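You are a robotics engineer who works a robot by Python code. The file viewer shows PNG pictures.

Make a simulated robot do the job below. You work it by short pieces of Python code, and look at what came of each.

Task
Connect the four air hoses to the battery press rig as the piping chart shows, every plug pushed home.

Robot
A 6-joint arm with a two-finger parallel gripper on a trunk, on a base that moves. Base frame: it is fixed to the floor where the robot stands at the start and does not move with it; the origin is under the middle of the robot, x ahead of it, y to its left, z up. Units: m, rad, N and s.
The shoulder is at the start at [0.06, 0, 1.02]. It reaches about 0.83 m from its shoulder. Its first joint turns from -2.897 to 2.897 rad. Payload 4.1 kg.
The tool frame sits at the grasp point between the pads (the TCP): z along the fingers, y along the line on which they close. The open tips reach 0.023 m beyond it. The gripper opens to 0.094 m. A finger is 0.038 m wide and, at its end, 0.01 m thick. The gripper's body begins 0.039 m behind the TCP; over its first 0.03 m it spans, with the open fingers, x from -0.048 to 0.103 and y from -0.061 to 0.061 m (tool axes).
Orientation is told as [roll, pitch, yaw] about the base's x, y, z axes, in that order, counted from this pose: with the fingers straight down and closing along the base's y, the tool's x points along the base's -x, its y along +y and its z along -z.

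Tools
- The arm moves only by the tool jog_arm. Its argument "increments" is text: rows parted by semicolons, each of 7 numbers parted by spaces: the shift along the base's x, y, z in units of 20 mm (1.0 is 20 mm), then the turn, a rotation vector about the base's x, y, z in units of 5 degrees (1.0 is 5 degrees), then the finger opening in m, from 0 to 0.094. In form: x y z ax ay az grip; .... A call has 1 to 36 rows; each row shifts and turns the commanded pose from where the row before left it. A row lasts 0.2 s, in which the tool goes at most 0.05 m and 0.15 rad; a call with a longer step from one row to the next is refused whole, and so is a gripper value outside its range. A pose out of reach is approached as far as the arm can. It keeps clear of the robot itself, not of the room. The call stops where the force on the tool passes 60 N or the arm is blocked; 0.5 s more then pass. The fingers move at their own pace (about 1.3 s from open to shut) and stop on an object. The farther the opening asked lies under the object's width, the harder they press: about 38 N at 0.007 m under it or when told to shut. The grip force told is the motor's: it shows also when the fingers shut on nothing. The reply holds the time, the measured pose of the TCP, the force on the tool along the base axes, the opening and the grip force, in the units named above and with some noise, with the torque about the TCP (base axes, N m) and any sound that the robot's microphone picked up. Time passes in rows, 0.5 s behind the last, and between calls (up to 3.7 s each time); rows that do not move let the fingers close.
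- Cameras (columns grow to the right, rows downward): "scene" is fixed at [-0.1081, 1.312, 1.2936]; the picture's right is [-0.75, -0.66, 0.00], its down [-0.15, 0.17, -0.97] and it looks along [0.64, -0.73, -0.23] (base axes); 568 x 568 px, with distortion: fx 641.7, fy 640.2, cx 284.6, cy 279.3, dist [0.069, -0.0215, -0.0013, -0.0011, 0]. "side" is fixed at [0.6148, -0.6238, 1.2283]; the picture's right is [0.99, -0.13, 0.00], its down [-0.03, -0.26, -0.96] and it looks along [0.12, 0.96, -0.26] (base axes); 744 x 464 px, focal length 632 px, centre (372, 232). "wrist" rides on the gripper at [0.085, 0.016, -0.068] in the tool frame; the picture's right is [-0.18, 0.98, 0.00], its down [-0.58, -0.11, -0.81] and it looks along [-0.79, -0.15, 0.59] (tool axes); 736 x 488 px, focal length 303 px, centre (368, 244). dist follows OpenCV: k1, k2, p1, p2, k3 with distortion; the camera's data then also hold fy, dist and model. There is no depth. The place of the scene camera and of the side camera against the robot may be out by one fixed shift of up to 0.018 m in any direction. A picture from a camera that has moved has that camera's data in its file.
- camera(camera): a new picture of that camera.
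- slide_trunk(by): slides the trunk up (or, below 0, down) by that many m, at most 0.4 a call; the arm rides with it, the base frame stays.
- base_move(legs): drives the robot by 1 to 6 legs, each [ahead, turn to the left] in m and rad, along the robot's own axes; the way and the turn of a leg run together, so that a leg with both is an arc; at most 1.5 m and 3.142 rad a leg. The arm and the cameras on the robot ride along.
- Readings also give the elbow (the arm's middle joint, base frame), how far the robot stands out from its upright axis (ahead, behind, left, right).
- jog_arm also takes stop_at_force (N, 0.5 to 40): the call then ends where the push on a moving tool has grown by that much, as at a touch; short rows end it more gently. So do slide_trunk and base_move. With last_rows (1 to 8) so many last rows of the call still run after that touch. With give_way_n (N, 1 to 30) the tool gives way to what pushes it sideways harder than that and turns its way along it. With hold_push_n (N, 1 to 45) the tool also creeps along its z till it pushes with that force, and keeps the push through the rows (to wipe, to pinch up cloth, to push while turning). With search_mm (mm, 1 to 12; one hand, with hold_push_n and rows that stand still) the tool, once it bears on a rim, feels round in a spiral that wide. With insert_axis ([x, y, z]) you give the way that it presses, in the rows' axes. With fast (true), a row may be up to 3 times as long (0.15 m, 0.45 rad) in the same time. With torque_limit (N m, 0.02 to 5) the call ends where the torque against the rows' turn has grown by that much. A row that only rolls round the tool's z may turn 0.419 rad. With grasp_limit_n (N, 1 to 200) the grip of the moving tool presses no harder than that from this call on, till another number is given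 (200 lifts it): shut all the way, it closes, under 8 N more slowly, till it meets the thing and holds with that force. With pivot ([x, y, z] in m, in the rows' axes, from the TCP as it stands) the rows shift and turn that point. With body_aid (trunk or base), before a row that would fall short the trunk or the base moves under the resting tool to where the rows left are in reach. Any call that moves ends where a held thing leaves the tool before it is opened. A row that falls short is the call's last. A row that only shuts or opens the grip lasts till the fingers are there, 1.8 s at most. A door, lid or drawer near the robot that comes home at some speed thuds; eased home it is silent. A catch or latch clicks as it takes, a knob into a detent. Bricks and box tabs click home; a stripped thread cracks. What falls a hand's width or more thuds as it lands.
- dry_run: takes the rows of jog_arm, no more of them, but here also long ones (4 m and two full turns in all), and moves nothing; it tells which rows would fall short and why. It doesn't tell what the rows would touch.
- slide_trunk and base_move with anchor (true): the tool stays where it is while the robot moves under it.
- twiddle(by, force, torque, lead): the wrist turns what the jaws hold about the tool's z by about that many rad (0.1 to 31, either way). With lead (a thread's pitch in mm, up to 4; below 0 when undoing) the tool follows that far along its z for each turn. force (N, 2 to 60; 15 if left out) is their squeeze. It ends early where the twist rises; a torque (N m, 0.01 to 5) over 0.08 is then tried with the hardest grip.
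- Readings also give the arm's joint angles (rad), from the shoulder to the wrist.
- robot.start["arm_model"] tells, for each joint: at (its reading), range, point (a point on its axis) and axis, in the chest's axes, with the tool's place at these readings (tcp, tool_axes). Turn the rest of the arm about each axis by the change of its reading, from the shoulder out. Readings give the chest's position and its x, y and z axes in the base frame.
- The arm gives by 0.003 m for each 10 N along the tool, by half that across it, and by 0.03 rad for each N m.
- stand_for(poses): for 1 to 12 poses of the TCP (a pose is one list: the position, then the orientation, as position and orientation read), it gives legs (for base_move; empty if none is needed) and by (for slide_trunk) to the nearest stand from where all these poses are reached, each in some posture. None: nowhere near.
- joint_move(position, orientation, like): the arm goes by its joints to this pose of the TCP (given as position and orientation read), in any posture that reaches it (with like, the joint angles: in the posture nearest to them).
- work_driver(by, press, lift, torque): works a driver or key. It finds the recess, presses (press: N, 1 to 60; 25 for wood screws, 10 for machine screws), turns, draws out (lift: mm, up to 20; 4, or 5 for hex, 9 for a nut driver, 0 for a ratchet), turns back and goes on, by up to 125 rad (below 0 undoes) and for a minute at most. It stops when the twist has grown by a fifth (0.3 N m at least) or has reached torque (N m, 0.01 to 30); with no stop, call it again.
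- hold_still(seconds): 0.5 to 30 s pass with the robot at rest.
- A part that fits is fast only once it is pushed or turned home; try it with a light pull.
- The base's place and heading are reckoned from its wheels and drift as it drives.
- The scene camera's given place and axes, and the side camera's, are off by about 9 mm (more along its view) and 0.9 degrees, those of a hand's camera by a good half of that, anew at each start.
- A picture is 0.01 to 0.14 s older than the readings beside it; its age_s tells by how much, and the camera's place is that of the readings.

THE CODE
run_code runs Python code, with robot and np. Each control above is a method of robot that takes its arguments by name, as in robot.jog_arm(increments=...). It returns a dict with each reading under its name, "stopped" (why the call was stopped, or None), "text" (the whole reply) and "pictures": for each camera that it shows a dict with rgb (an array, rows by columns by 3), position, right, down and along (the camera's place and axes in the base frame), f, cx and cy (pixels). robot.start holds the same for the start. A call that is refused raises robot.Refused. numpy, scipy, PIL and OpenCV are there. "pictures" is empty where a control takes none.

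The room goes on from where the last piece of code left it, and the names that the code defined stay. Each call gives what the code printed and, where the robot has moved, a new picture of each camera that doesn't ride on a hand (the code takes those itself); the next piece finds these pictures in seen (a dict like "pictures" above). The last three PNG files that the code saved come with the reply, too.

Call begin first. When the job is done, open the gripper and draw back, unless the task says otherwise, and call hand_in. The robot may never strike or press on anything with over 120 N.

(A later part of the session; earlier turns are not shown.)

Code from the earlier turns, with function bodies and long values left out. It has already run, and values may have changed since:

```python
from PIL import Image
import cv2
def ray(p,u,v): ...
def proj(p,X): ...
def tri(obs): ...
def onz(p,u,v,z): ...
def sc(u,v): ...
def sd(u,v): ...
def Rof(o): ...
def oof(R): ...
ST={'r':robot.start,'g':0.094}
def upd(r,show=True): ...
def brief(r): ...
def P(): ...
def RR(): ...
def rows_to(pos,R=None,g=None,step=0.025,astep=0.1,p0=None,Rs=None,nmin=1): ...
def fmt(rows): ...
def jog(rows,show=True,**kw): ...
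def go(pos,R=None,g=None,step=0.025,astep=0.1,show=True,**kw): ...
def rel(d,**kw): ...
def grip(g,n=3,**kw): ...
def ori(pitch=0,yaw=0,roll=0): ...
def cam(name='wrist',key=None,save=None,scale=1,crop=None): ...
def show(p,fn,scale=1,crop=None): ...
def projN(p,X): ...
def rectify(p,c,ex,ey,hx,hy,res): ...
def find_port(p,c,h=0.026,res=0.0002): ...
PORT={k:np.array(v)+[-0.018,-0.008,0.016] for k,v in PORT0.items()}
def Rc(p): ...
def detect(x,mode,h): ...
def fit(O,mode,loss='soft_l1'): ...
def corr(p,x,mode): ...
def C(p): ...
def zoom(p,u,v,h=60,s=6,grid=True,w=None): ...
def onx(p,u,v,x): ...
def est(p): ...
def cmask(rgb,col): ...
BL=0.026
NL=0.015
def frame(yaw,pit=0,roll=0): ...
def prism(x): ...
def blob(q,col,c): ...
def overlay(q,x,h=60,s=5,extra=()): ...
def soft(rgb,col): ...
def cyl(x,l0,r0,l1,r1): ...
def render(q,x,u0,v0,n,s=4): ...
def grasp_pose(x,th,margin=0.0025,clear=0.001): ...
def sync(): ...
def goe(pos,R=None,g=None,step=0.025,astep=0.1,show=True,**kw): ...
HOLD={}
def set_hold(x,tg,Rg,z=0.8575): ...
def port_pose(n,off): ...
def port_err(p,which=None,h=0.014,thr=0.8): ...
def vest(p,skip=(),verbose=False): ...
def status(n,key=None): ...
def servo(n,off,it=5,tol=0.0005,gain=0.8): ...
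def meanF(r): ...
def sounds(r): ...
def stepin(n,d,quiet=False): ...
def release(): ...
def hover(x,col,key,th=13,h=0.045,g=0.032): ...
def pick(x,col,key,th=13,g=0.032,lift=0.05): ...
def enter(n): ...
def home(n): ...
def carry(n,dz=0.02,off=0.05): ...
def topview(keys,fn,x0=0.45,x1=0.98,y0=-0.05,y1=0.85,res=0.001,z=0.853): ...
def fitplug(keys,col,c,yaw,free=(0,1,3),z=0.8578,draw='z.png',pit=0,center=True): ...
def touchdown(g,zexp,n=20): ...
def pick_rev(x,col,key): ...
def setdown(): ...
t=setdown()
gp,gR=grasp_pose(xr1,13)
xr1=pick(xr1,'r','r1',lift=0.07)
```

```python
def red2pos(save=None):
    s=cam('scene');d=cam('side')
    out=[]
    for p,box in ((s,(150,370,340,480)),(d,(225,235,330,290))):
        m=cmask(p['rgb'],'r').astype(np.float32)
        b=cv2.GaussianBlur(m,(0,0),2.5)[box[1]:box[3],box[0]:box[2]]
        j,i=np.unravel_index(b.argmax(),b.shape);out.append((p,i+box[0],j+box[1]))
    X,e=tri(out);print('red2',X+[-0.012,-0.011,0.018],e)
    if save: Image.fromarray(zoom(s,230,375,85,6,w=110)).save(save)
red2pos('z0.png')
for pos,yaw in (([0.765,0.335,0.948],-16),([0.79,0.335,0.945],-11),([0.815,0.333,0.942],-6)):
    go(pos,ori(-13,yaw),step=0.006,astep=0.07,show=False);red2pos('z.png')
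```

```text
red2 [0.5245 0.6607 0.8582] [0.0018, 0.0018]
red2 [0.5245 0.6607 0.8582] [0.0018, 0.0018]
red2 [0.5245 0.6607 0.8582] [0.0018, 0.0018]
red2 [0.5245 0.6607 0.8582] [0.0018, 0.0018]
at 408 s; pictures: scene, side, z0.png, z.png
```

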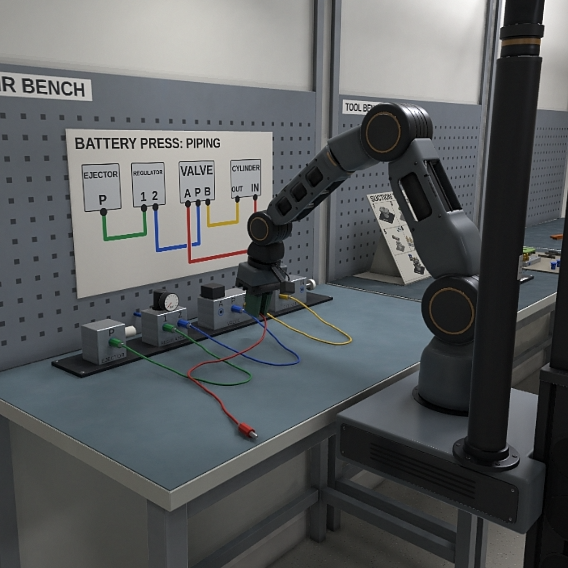

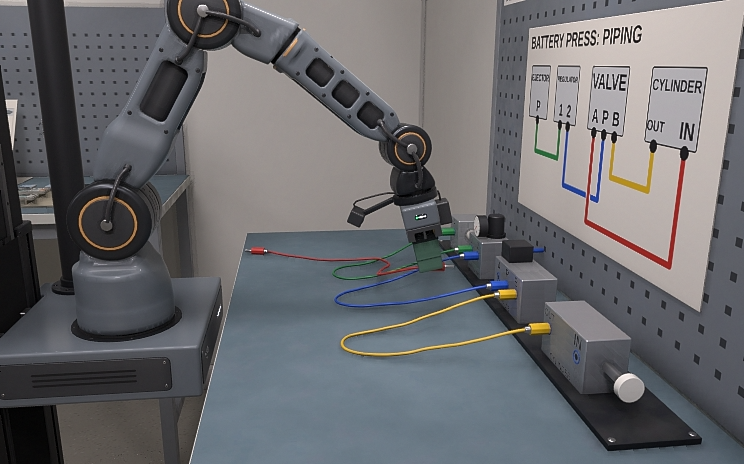

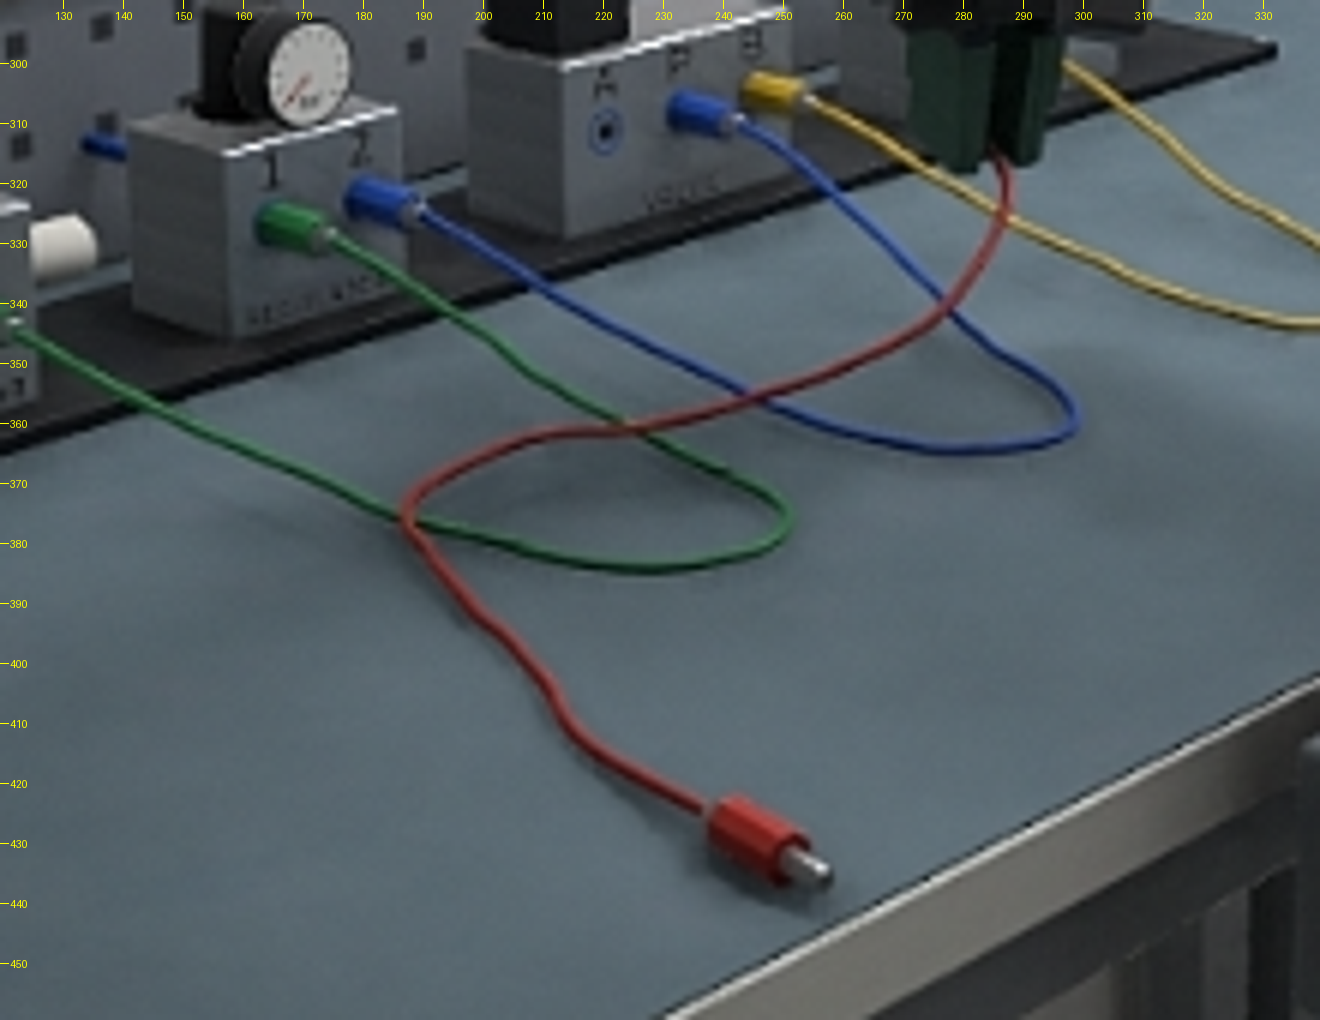

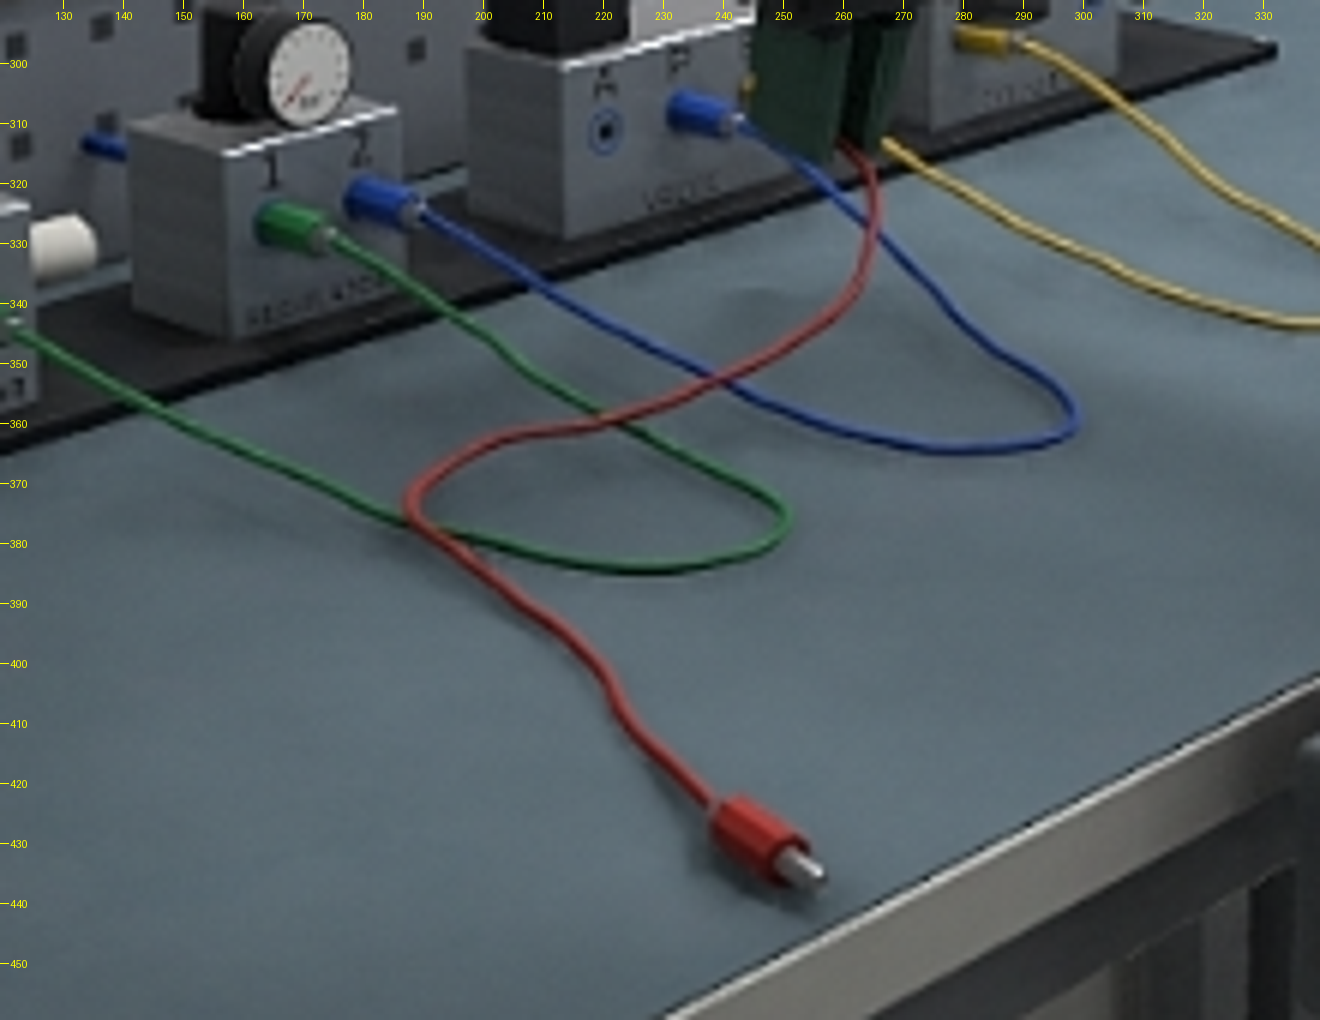

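```python
HOLD['c']=np.array([-0.0082,0,0.0225]);HOLD['tip']=HOLD['c']+HOLD['a']*(BL/2+NL)
p=carry('vA',dz=0.015,off=0.045)
red2pos()
def ringcheck(p,n):
    q=C(p);im=zoom(q,362,225,35,12).copy()
    for rr in (0.0068,0.0088):
        pts=((projN(q,PORT[n]+CIRC2*rr)-[362-35,225-35]+0.5)*12).astype(np.int32)
        cv2.polylines(im,[pts],True,(255,255,0),1)
    Image.fromarray(np.clip(im*1.5,0,255).astype(np.uint8)).save('z.png')
CIRC2=np.stack([np.zeros(48),np.cos(np.arange(48)*np.pi/24),np.sin(np.arange(48)*np.pi/24)],1)
ringcheck(p,'vA')
```

```text
p [0.8453, 0.3271, 0.9351] o [  0.2 -13.1   0.2] F [-0.1, 0.0, 0.0] T [-0.01, -0.02, 0.0] gap 0.0129 37.3 stop None ["joints allow a turn about the tool's z of: [2.967, -2.967]"]
p [0.876, 0.3284, 0.9175] o [  0.2 -13.1   0.2] F [-0.4, -0.4, 0.3] T [-0.02, 0.04, -0.02] gap 0.0129 37.6 stop None ["joints allow a turn about the tool's z of: [2.967, -2.967]"]
  rings [] shift mm [0. 0. 0.] res []
tip-port mm [-14.8   0.1  -1. ] axis [ 1.     0.003 -0.001]
  rings [] shift mm [0. 0. 0.] res []
tip-port mm [-4.5  1.7 -0.5] axis [ 1.     0.002 -0.001]
  rings [] shift mm [0. 0. 0.] res []
tip-port mm [-5.2  0.1  1.2] axis [1.    0.003 0.001]
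  rings [] shift mm [0. 0. 0.] res []
tip-port mm [-3.9 -1.5  0.3] axis [ 1.     0.002 -0.001]
red2 [0.5245 0.6607 0.8582] [0.0018, 0.0018]
at 412 s; pictures: scene, side, w.png, z.png
```

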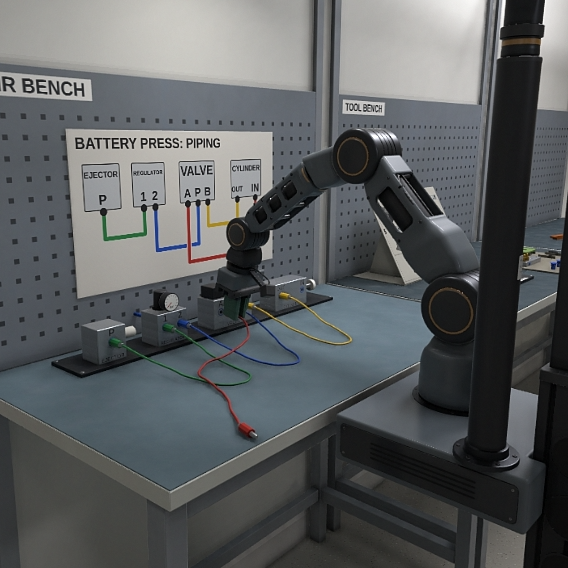

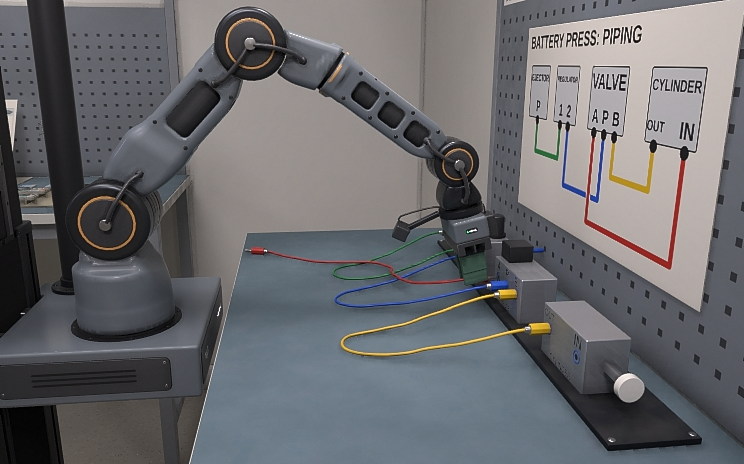

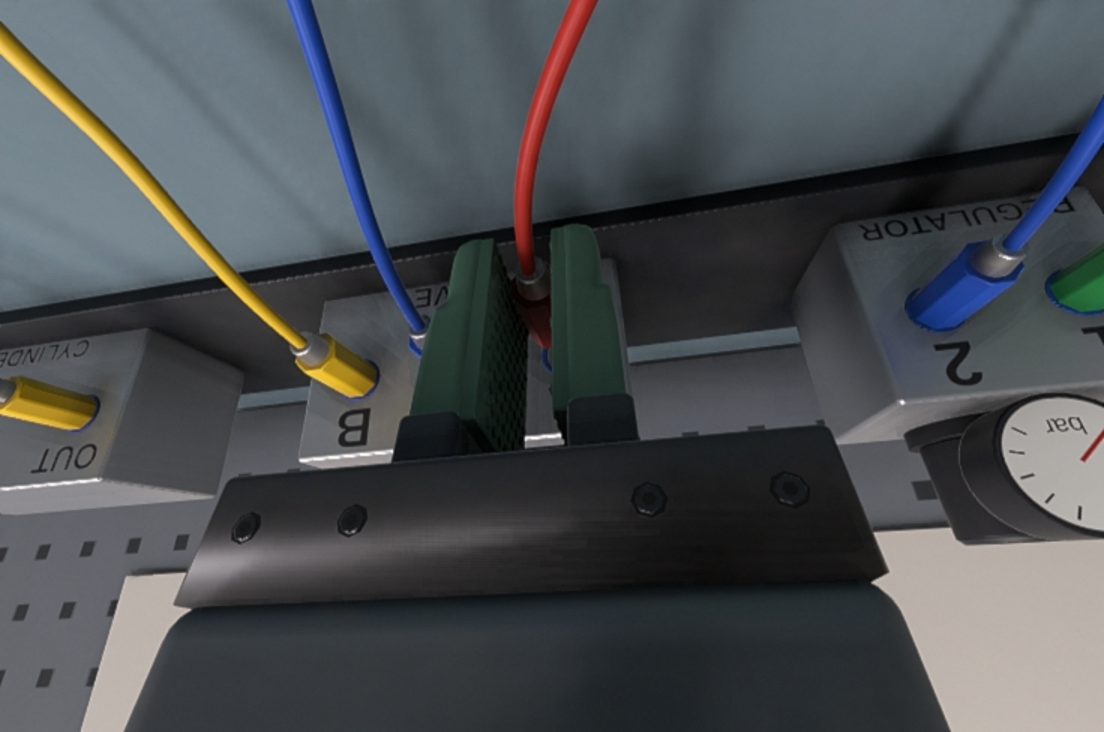

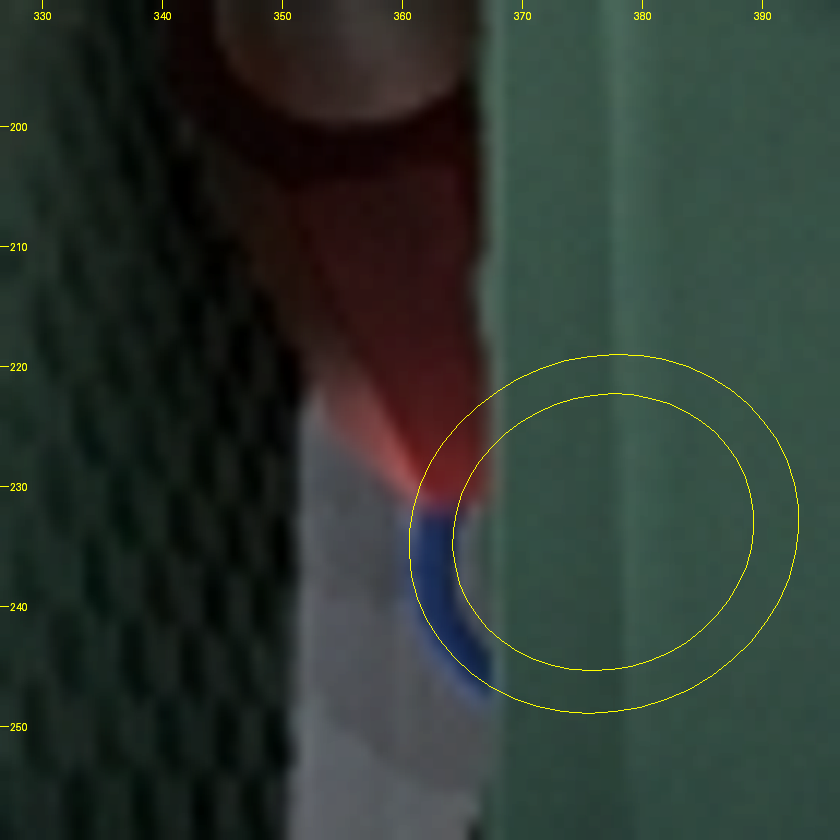

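```python
jog([[-0.05,0.045,0.015,0,0,0,0]],show=False)
status('vA')
e=enter('vA')
if e[0]>0.003:
    ok=home('vA')
p=cam();s=cam('side');Image.fromarray(np.hstack([zoom(s,485,260,50,7),zoom(p,362,205,50,7)])).save('z.png')
red2pos()
```

```text
rings [] shift mm [0. 0. 0.] res []
tip-port mm [-5.8  0.1 -0.1] axis [ 1.     0.003 -0.   ]
  rings [] shift mm [0. 0. 0.] res []
tip-port mm [ 4.6  0.3 -0.1] axis [ 1.     0.005 -0.004]
True ["stopped in row 14: the force on the tool changed by as much as was asked; the commanded pose now lies on the row's line, as far along as the tool got"]
e [ 5.1 -0.6 -0.5] F [-3.67  0.02  0.42] T [0.0, 0.06, 0.01] gap 0.0129 []
e [ 5.7  0.6 -0.1] F [-3.66  0.31  0.68] T [0.02, 0.06, 0.0] gap 0.0129 []
e [7.8 0.9 0.2] F [-4.33 -0.16  0.11] T [0.03, 0.08, 0.03] gap 0.0129 []
e [ 7.9  0.1 -0.1] F [-6.89  0.6   1.1 ] T [-0.01, 0.09, 0.0] gap 0.0129 []
e [ 8.8 -0.9  0.5] F [-8.21  2.06  1.27] T [0.03, 0.15, 0.03] gap 0.0129 []
e [ 9.5 -0.9  0.7] F [-11.79   2.18   1.52] T [0.05, 0.2, 0.04] gap 0.0129 []
e [10.2 -0.2  0.4] F [-14.34   1.17   2.29] T [0.01, 0.14, 0.04] gap 0.0129 []
e [12.9 -0.8  0.3] F [-12.19   0.81   2.18] T [0.03, 0.18, 0.05] gap 0.0129 []
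e [13.4  0.2 -0.2] F [-11.89   1.11   1.19] T [0.04, 0.23, 0.02] gap 0.0129 ['heard: snap']
e [13.6  0.4 -0.1] F [-13.15   0.83   1.49] T [0.02, 0.19, 0.02] gap 0.0129 []
e [13.6  0.4 -0.1] F [-15.11   0.64   1.76] T [0.0, 0.16, -0.01] gap 0.0129 []
e [14.4  0.1 -0.5] F [-18.86   0.76   1.94] T [0.05, 0.22, 0.03] gap 0.0129 []
e [14.5  0.1 -0.5] F [-19.02   1.11   1.93] T [0.02, 0.25, -0.01] gap 0.0129 []
pull
e [14.7  0.1 -0.8] F [-17.14  -0.08   3.53] T [0.02, 0.18, 0.0] gap 0.0129 []
e [14.3  0.3 -0.3] F [-13.8   -1.12   2.78] T [-0.03, 0.11, -0.04] gap 0.0129 []
e [14.8 -0.2  0.1] F [-7.93  0.07  2.02] T [-0.02, 0.07, -0.06] gap 0.0129 []
e [14.3  0.4 -0.4] F [-0.42  0.23 -0.48] T [0.0, 0.08, 0.01] gap 0.0129 []
e [14.3  0.4 -0.4] F [ 0.32  0.2  -0.25] T [0.01, 0.05, -0.02] gap 0.0129 []
e [13.9 -0.5  0.1] F [5.16 1.2  0.97] T [0.04, -0.09, 0.02] gap 0.0129 []
e [13.5 -0.2 -0.3] F [0.27 0.33 0.41] T [0.02, -0.04, -0.02] gap 0.0129 []
holds True
red2 [0.5245 0.6607 0.8582] [0.0018, 0.0018]
at 434 s; pictures: scene, side, z.png
```

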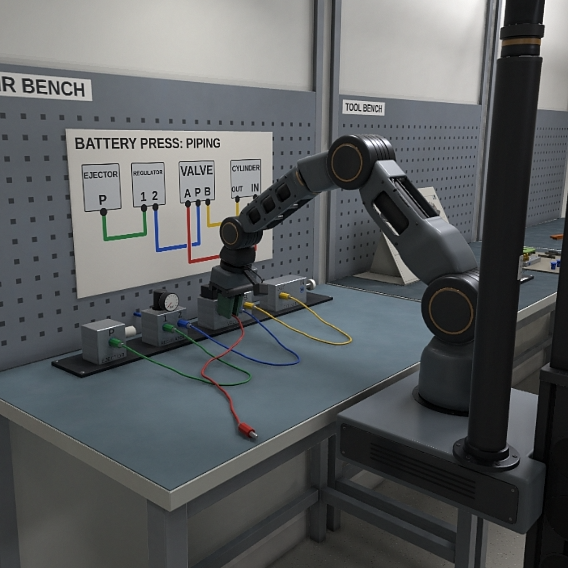

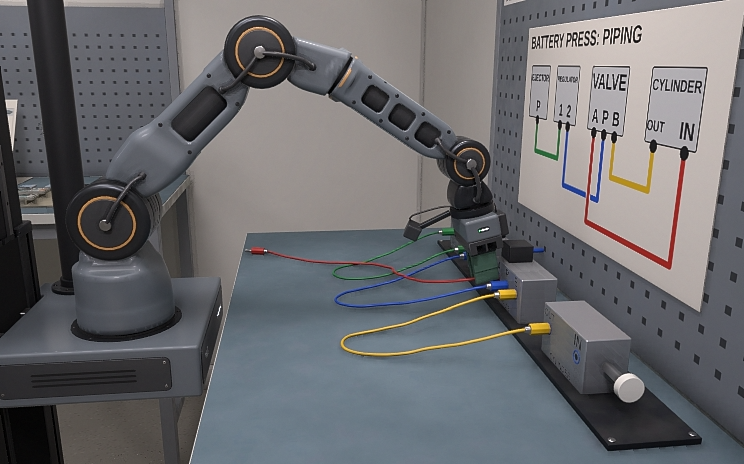

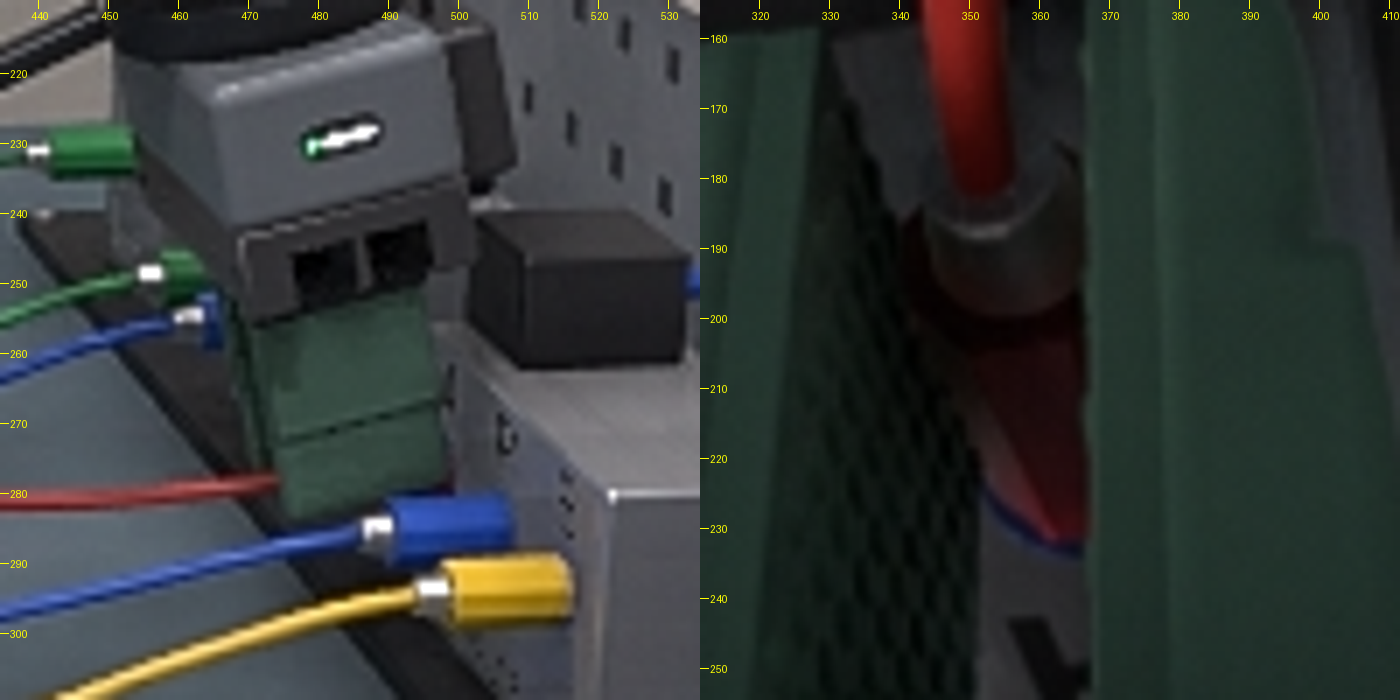

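```python
release()
goe([0.72,0.50,1.02],ori(0,0),g=0.032,show=False)
rows=rows_to([0.55,0.655,0.97],ori(0,-15))
print(robot.dry_run(increments=fmt(rows))['text'])
jog(rows)
p=cam(key='r2o',save='w.png',scale=1.5)
xr2=fitplug(['r2o'],'r',[0.5245,0.66],165)
print(ST['r']['joint angles'])
```

```text
p [0.8668, 0.3284, 0.9745] o [ -0.2 -13.3   0.2] F [0.6, 0.5, 0.1] T [0.02, 0.0, -0.01] gap 0.0239 0.0 stop None ["joints allow a turn about the tool's z of: [2.967, -2.967]"]
every row is in reach
p [0.5485, 0.6557, 0.9717] o [  0.    0.2 -15.1] F [0.6, -0.4, 0.0] T [0.05, 0.0, 0.02] gap 0.032 0.0 stop None ["joints allow a turn about the tool's z of: [1.571, -4.189]"]
plug [0.5271 0.6601 0.8578] [166.3054   0.       0.    ] err [0.05]
[-1.028, 0.197, 0.0, 2.004, 0.005, 0.939, 1.29]
at 442 s; pictures: scene, side, w.png, z.png
```

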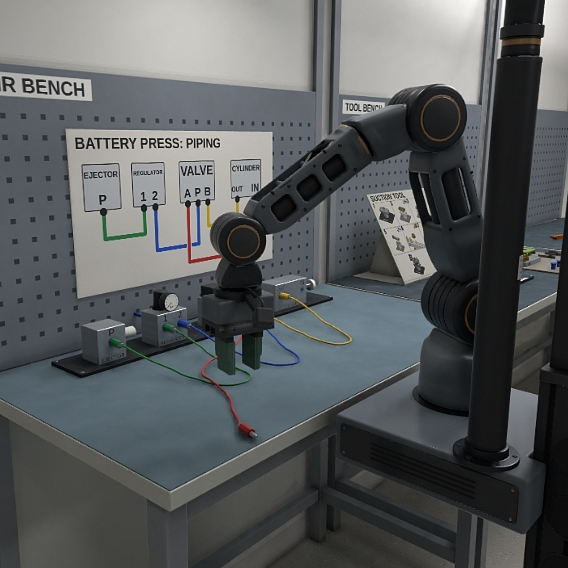

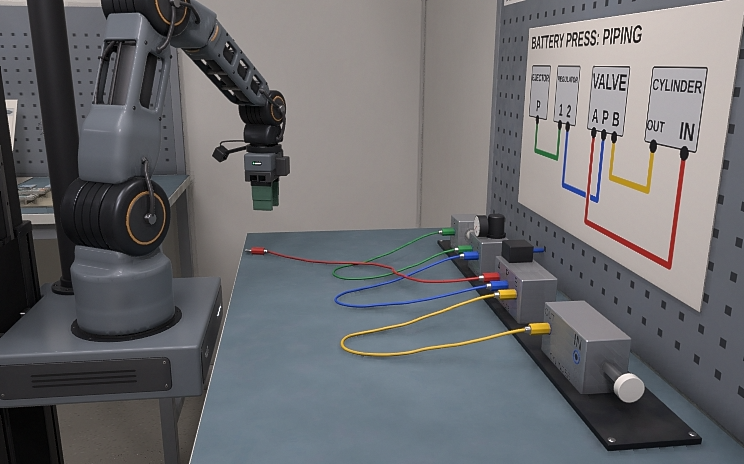

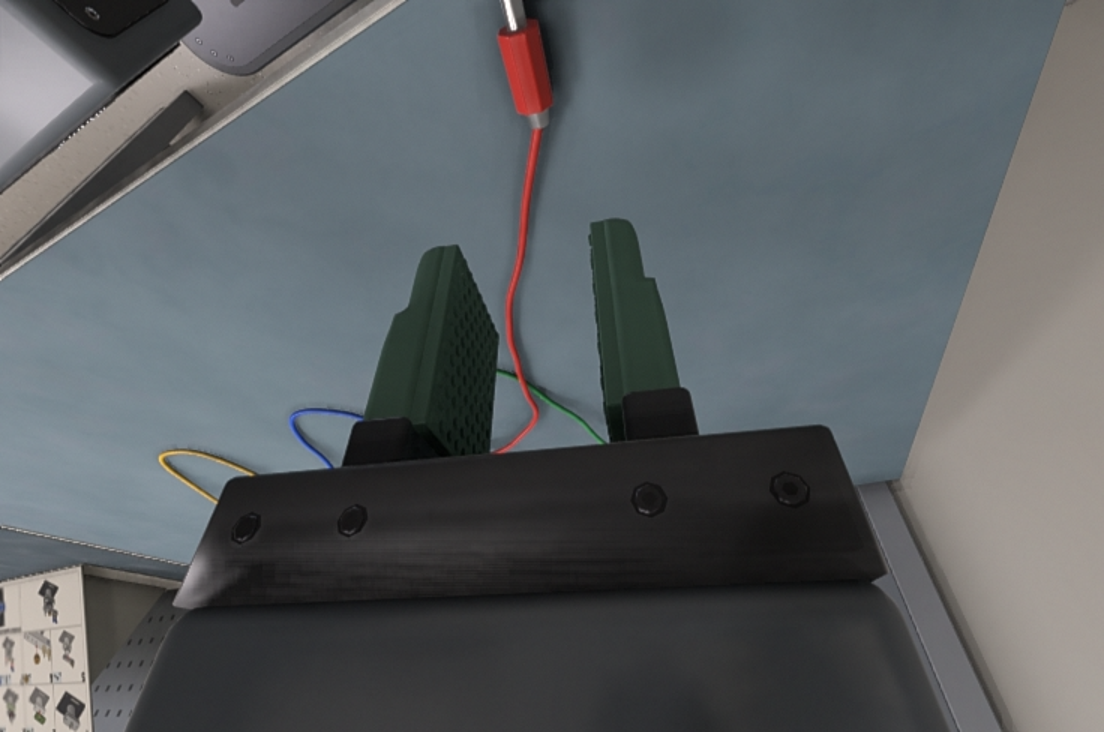

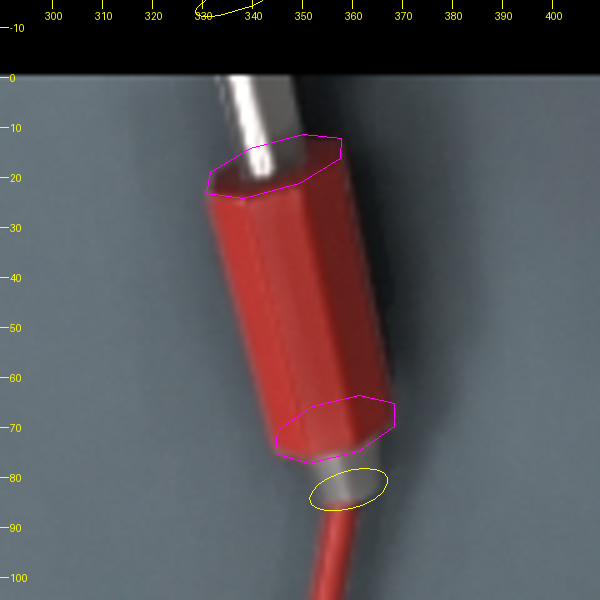

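```python
xr2=pick_rev(xr2,'r','rr2')
cam(save='w.png',scale=1.5)
WP=[([0.535,0.645,0.93],-5),([0.545,0.56,0.98],25),([0.585,0.42,1.0],62),([0.595,0.26,1.0],88),([0.615,0.10,0.97],105),([0.69,-0.03,0.91],117)]
rows=[];p0=P();Rs=RR()
for pos,yaw in WP:
    rows+=rows_to(pos,ori(0,yaw),p0=p0,Rs=Rs,step=0.04,astep=0.14);p0=np.array(pos);Rs=ori(0,yaw)
print(len(rows),robot.dry_run(increments=fmt(rows))['text'])
```

```text
plug [0.528  0.6591 0.8578] [166.2948   0.       0.    ] err [0.05]
touch [0.528  0.6601 0.8725] True expected z 0.8735
[0.5277 0.6606 0.8744]
p [0.5293, 0.6603, 0.8884] o [  0.   -0.3 -14. ] F [0.5, 0.5, 0.1] T [-0.01, -0.03, -0.01] gap 0.0126 37.7 stop None ["joints allow a turn about the tool's z of: [1.571, -4.189]"]
26 every row is in reach
at 452 s; pictures: scene, side, z.png, w.png
```

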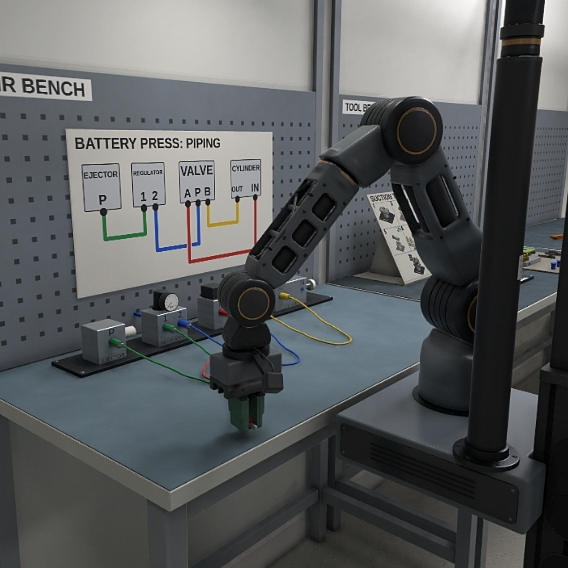

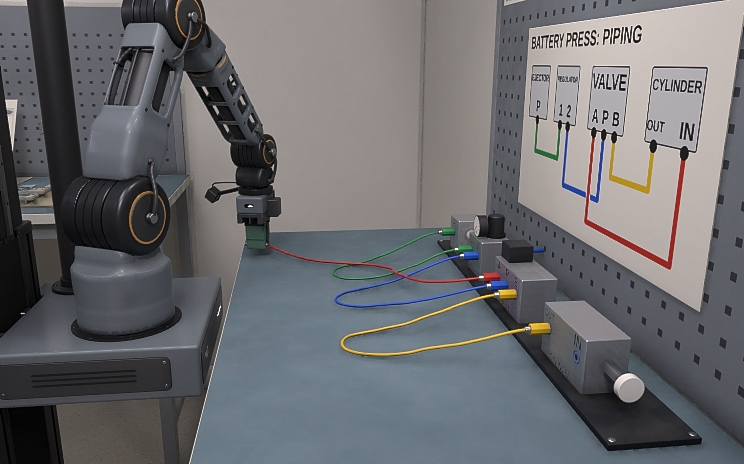

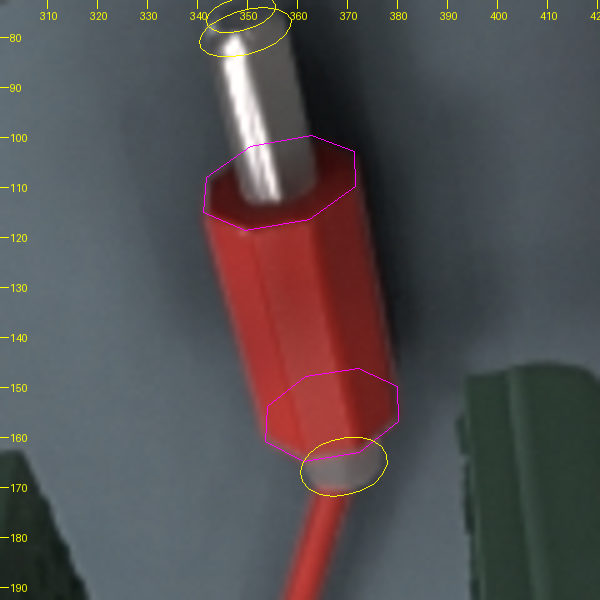

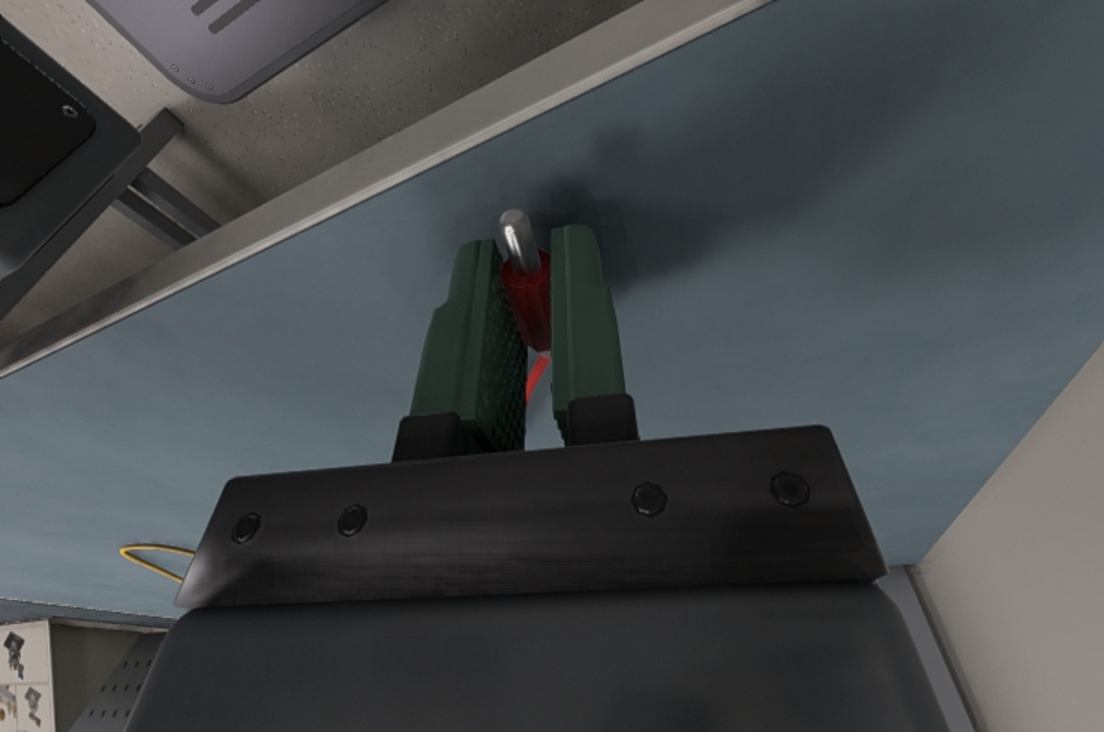

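```python
ims=[]
for pos,yaw in WP[:4]:
    go(pos,ori(0,yaw),step=0.01,astep=0.07)
    ims.append(np.hstack([zoom(cam('scene'),260,330,80,3,w=120,grid=False),zoom(cam('side'),380,270,80,3,w=160,grid=False)]))
Image.fromarray(np.vstack(ims[1:])).save('z.png')
```

```text
p [0.5347, 0.644, 0.9303] o [ 0.   0.1 -4.9] F [0.9, 0.2, -0.6] T [-0.03, 0.0, 0.01] gap 0.0126 38.3 stop None ["joints allow a turn about the tool's z of: [1.745, -4.014]"]
p [0.5459, 0.5591, 0.98] o [ 0.   0.1 24.7] F [1.0, 0.3, 0.0] T [0.0, 0.04, -0.02] gap 0.0126 38.2 stop None ["joints allow a turn about the tool's z of: [2.443, -3.316]"]
p [0.5846, 0.4205, 1.0008] o [-0.5  0.1 62.3] F [0.0, 0.2, -0.8] T [0.0, -0.01, 0.01] gap 0.0126 38.0 stop None ["joints allow a turn about the tool's z of: [3.665, -2.269]"]
p [0.5936, 0.2616, 0.9995] o [ 0.2  0.2 88.1] F [1.1, 0.5, -0.6] T [0.02, 0.0, -0.02] gap 0.0126 38.4 stop None ["joints allow a turn about the tool's z of: [4.712, -1.222]"]
at 463 s; pictures: scene, side, z.png
```

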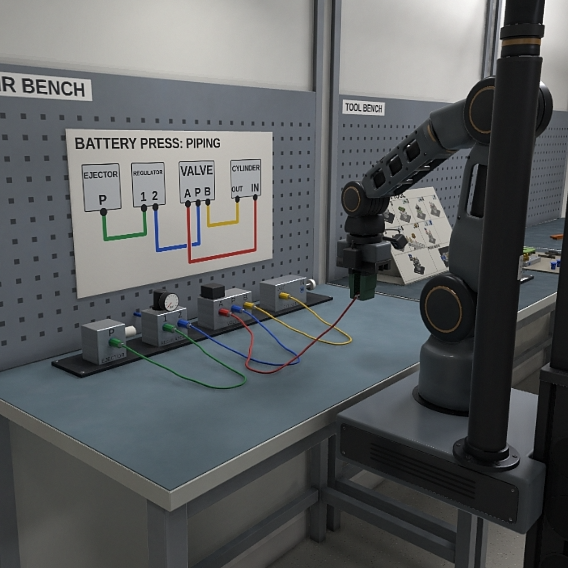

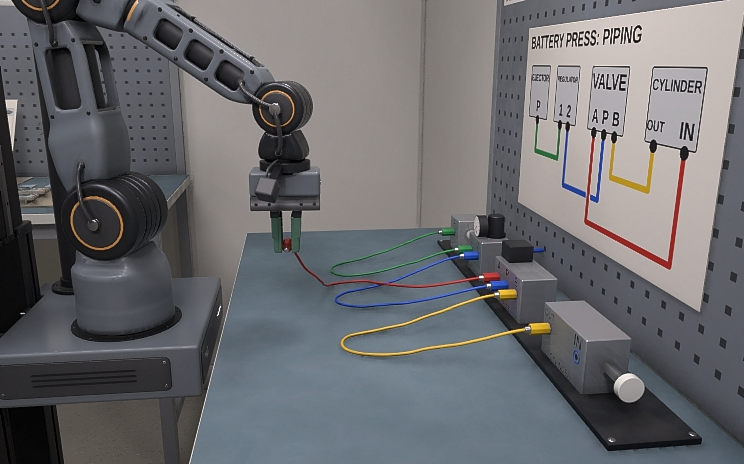

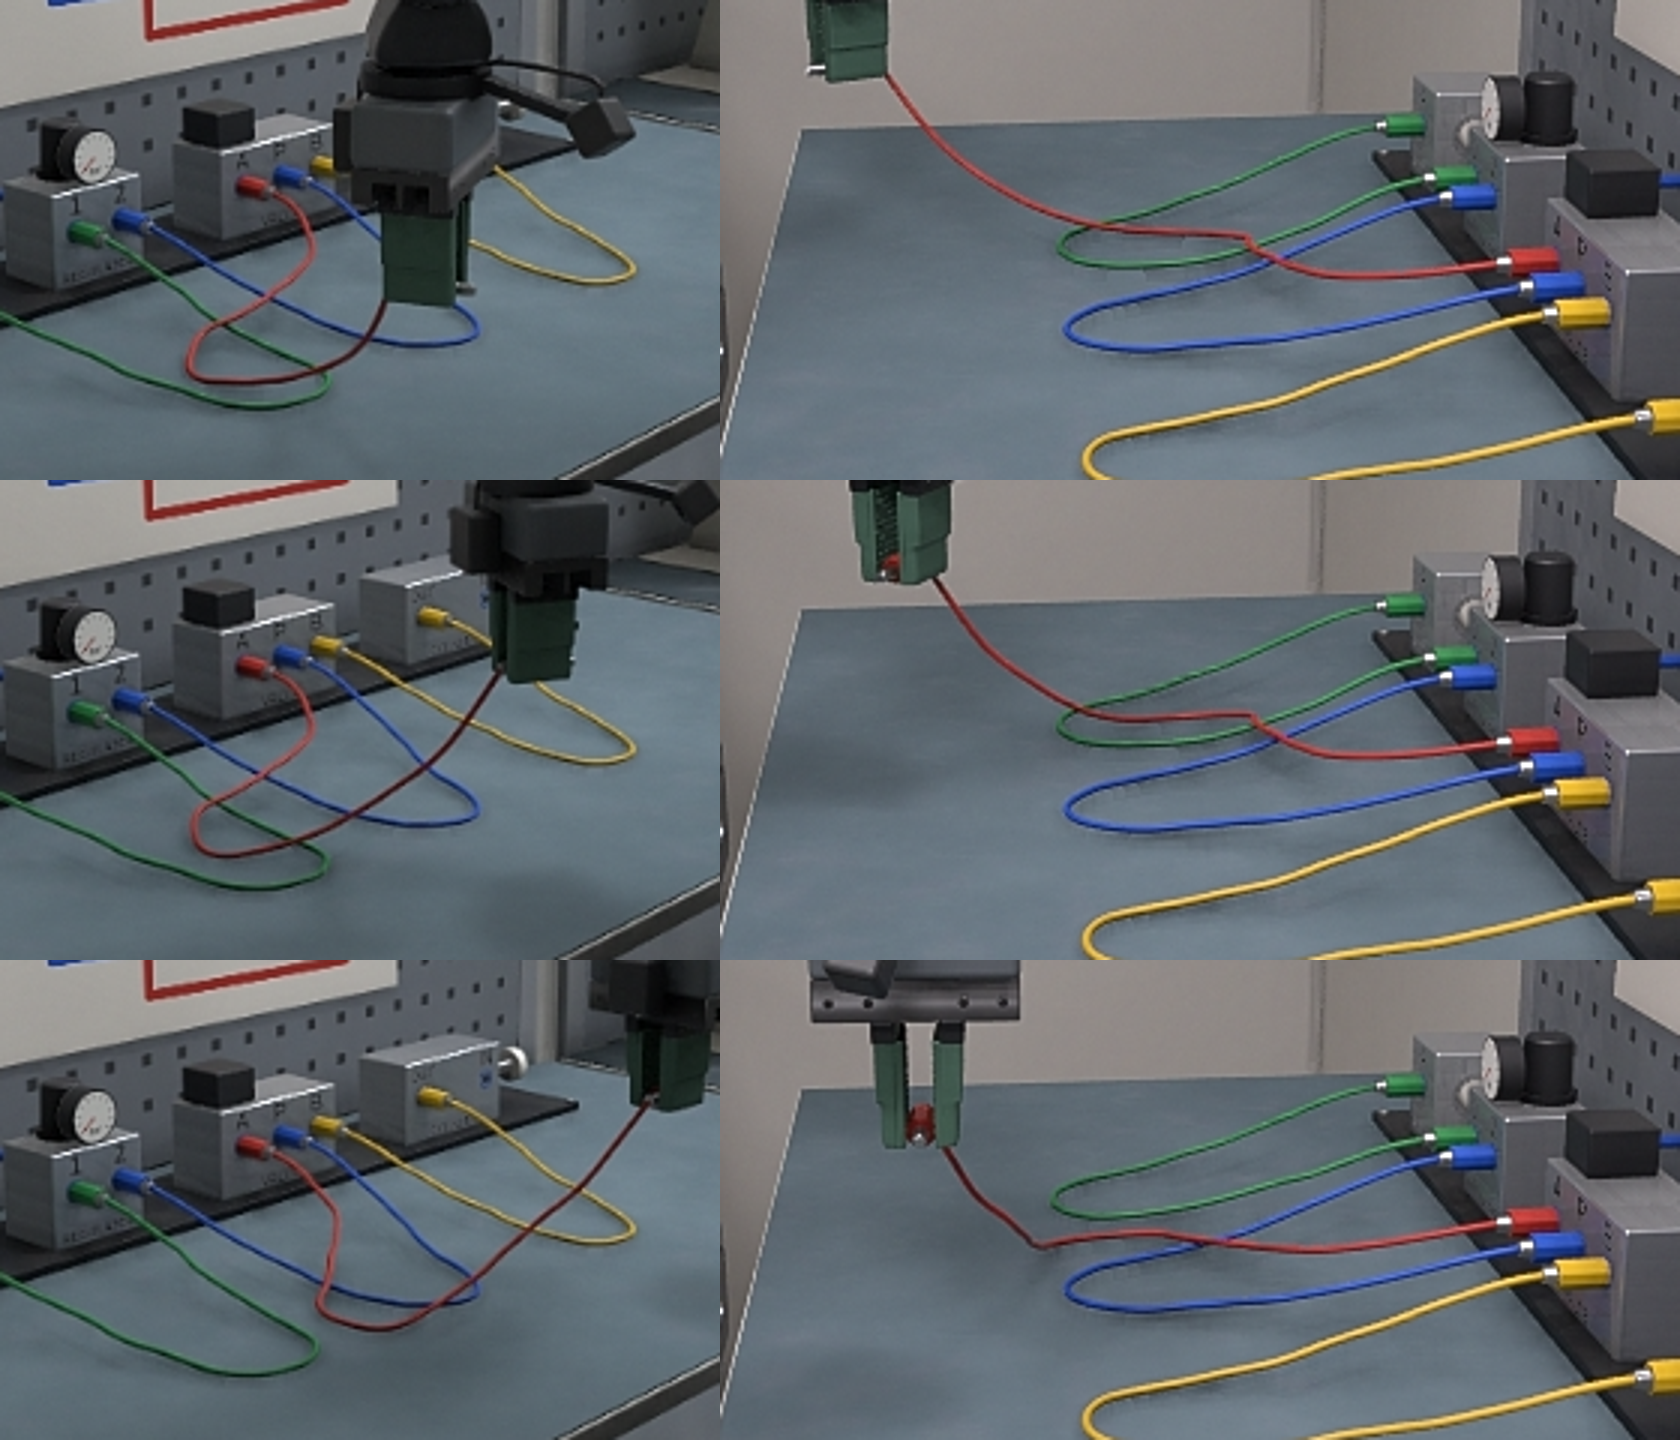

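```python
go(WP[4][0],ori(0,WP[4][1]),step=0.01,astep=0.07)
go([0.68,-0.015,0.90],ori(0,117),step=0.008,astep=0.07)
cam(save='w.png',scale=1.5)
```

```text
p [0.6152, 0.0991, 0.971] o [  0.5   0.1 104.7] F [-0.6, 0.3, -0.1] T [0.01, -0.05, 0.0] gap 0.0126 38.1 stop None ["joints allow a turn about the tool's z of: [5.411, -0.349]"]
p [0.6804, -0.0124, 0.9011] o [ -0.3  -0.1 117.2] F [-0.2, 0.0, -0.8] T [0.01, 0.03, 0.02] gap 0.0126 37.9 stop None ["joints allow a turn about the tool's z of: [5.76, -0.175]"]
at 471 s; pictures: scene, side, w.png
```

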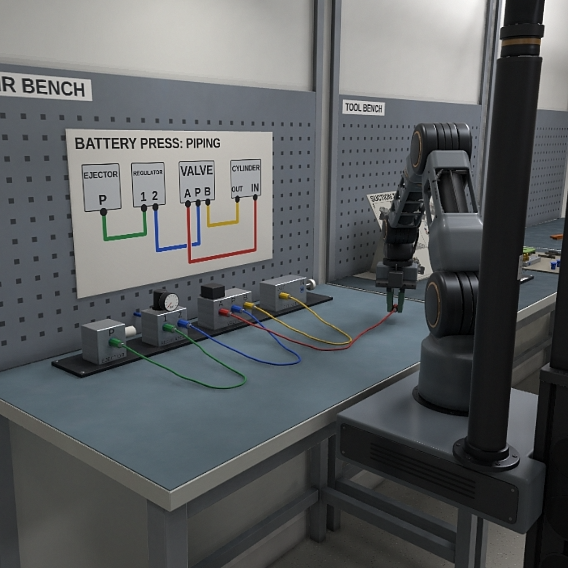

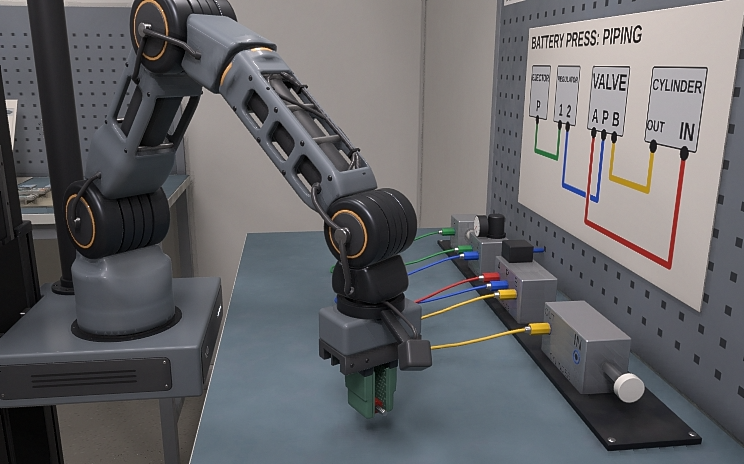

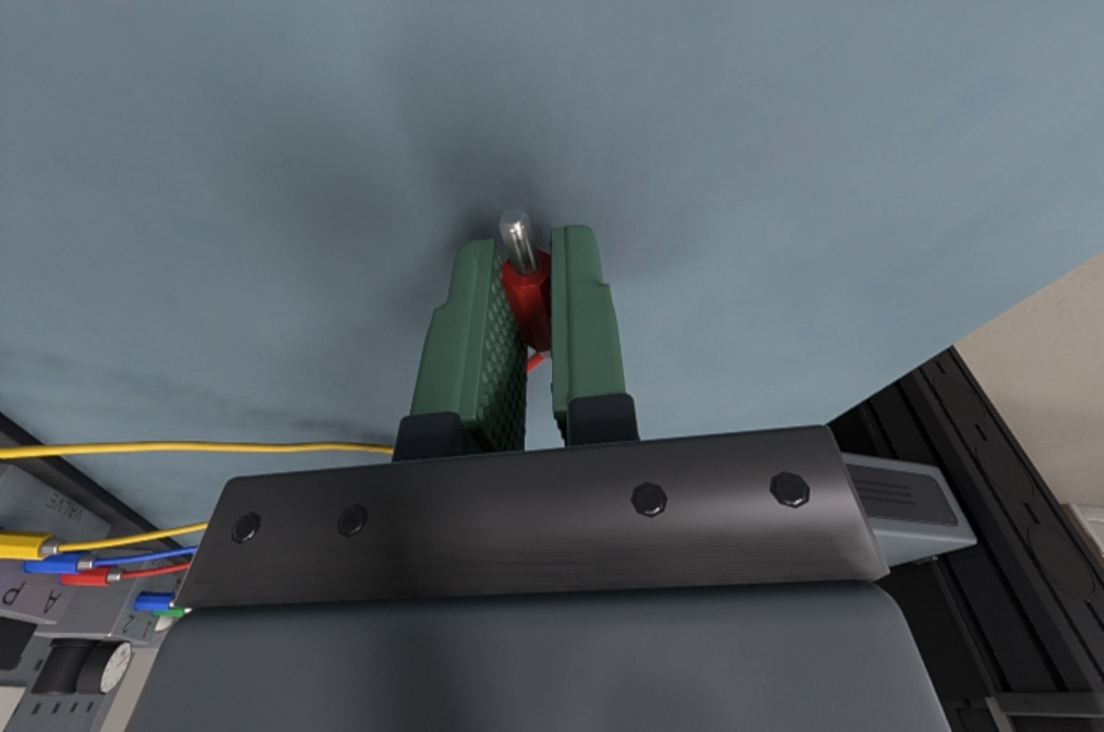

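```python
t=setdown()
p=cam(key='r2p')
xr2=fitplug(['r2p'],'r',t[:2],-75,draw='z0.png')
go([0.68,0.0,0.98],ori(0,20),g=0.032,show=False)
gp,gR=grasp_pose(xr2,13)
go(gp+[0,0,0.08],gR)
xr2=hover(xr2,'r','r2')
cam(save='w.png',scale=1.5)
```

```text
touch [ 0.6798 -0.013   0.8732] True expected z 0.874
p [0.6789, -0.015, 0.9567] o [ -0.3  -0.1 117.2] F [-0.4, 1.1, 0.3] T [0.01, 0.02, -0.02] gap 0.0297 0.2 stop None ["joints allow a turn about the tool's z of: [5.76, -0.175]"]
plug [ 0.682  -0.0131  0.8578] [-63.4661   0.       0.    ] err [0.06]
p [0.6766, -0.0008, 0.9597] o [  0.1 -13.1 -63.3] F [-0.4, -0.3, -0.5] T [0.05, 0.01, -0.02] gap 0.0322 0.1 stop None ["joints allow a turn about the tool's z of: [2.443, -3.316]"]
plug [ 0.6803 -0.013   0.8578] [-63.4878   0.       0.    ] err [0.13]
at 487 s; pictures: scene, side, z0.png, z.png, w.png
```

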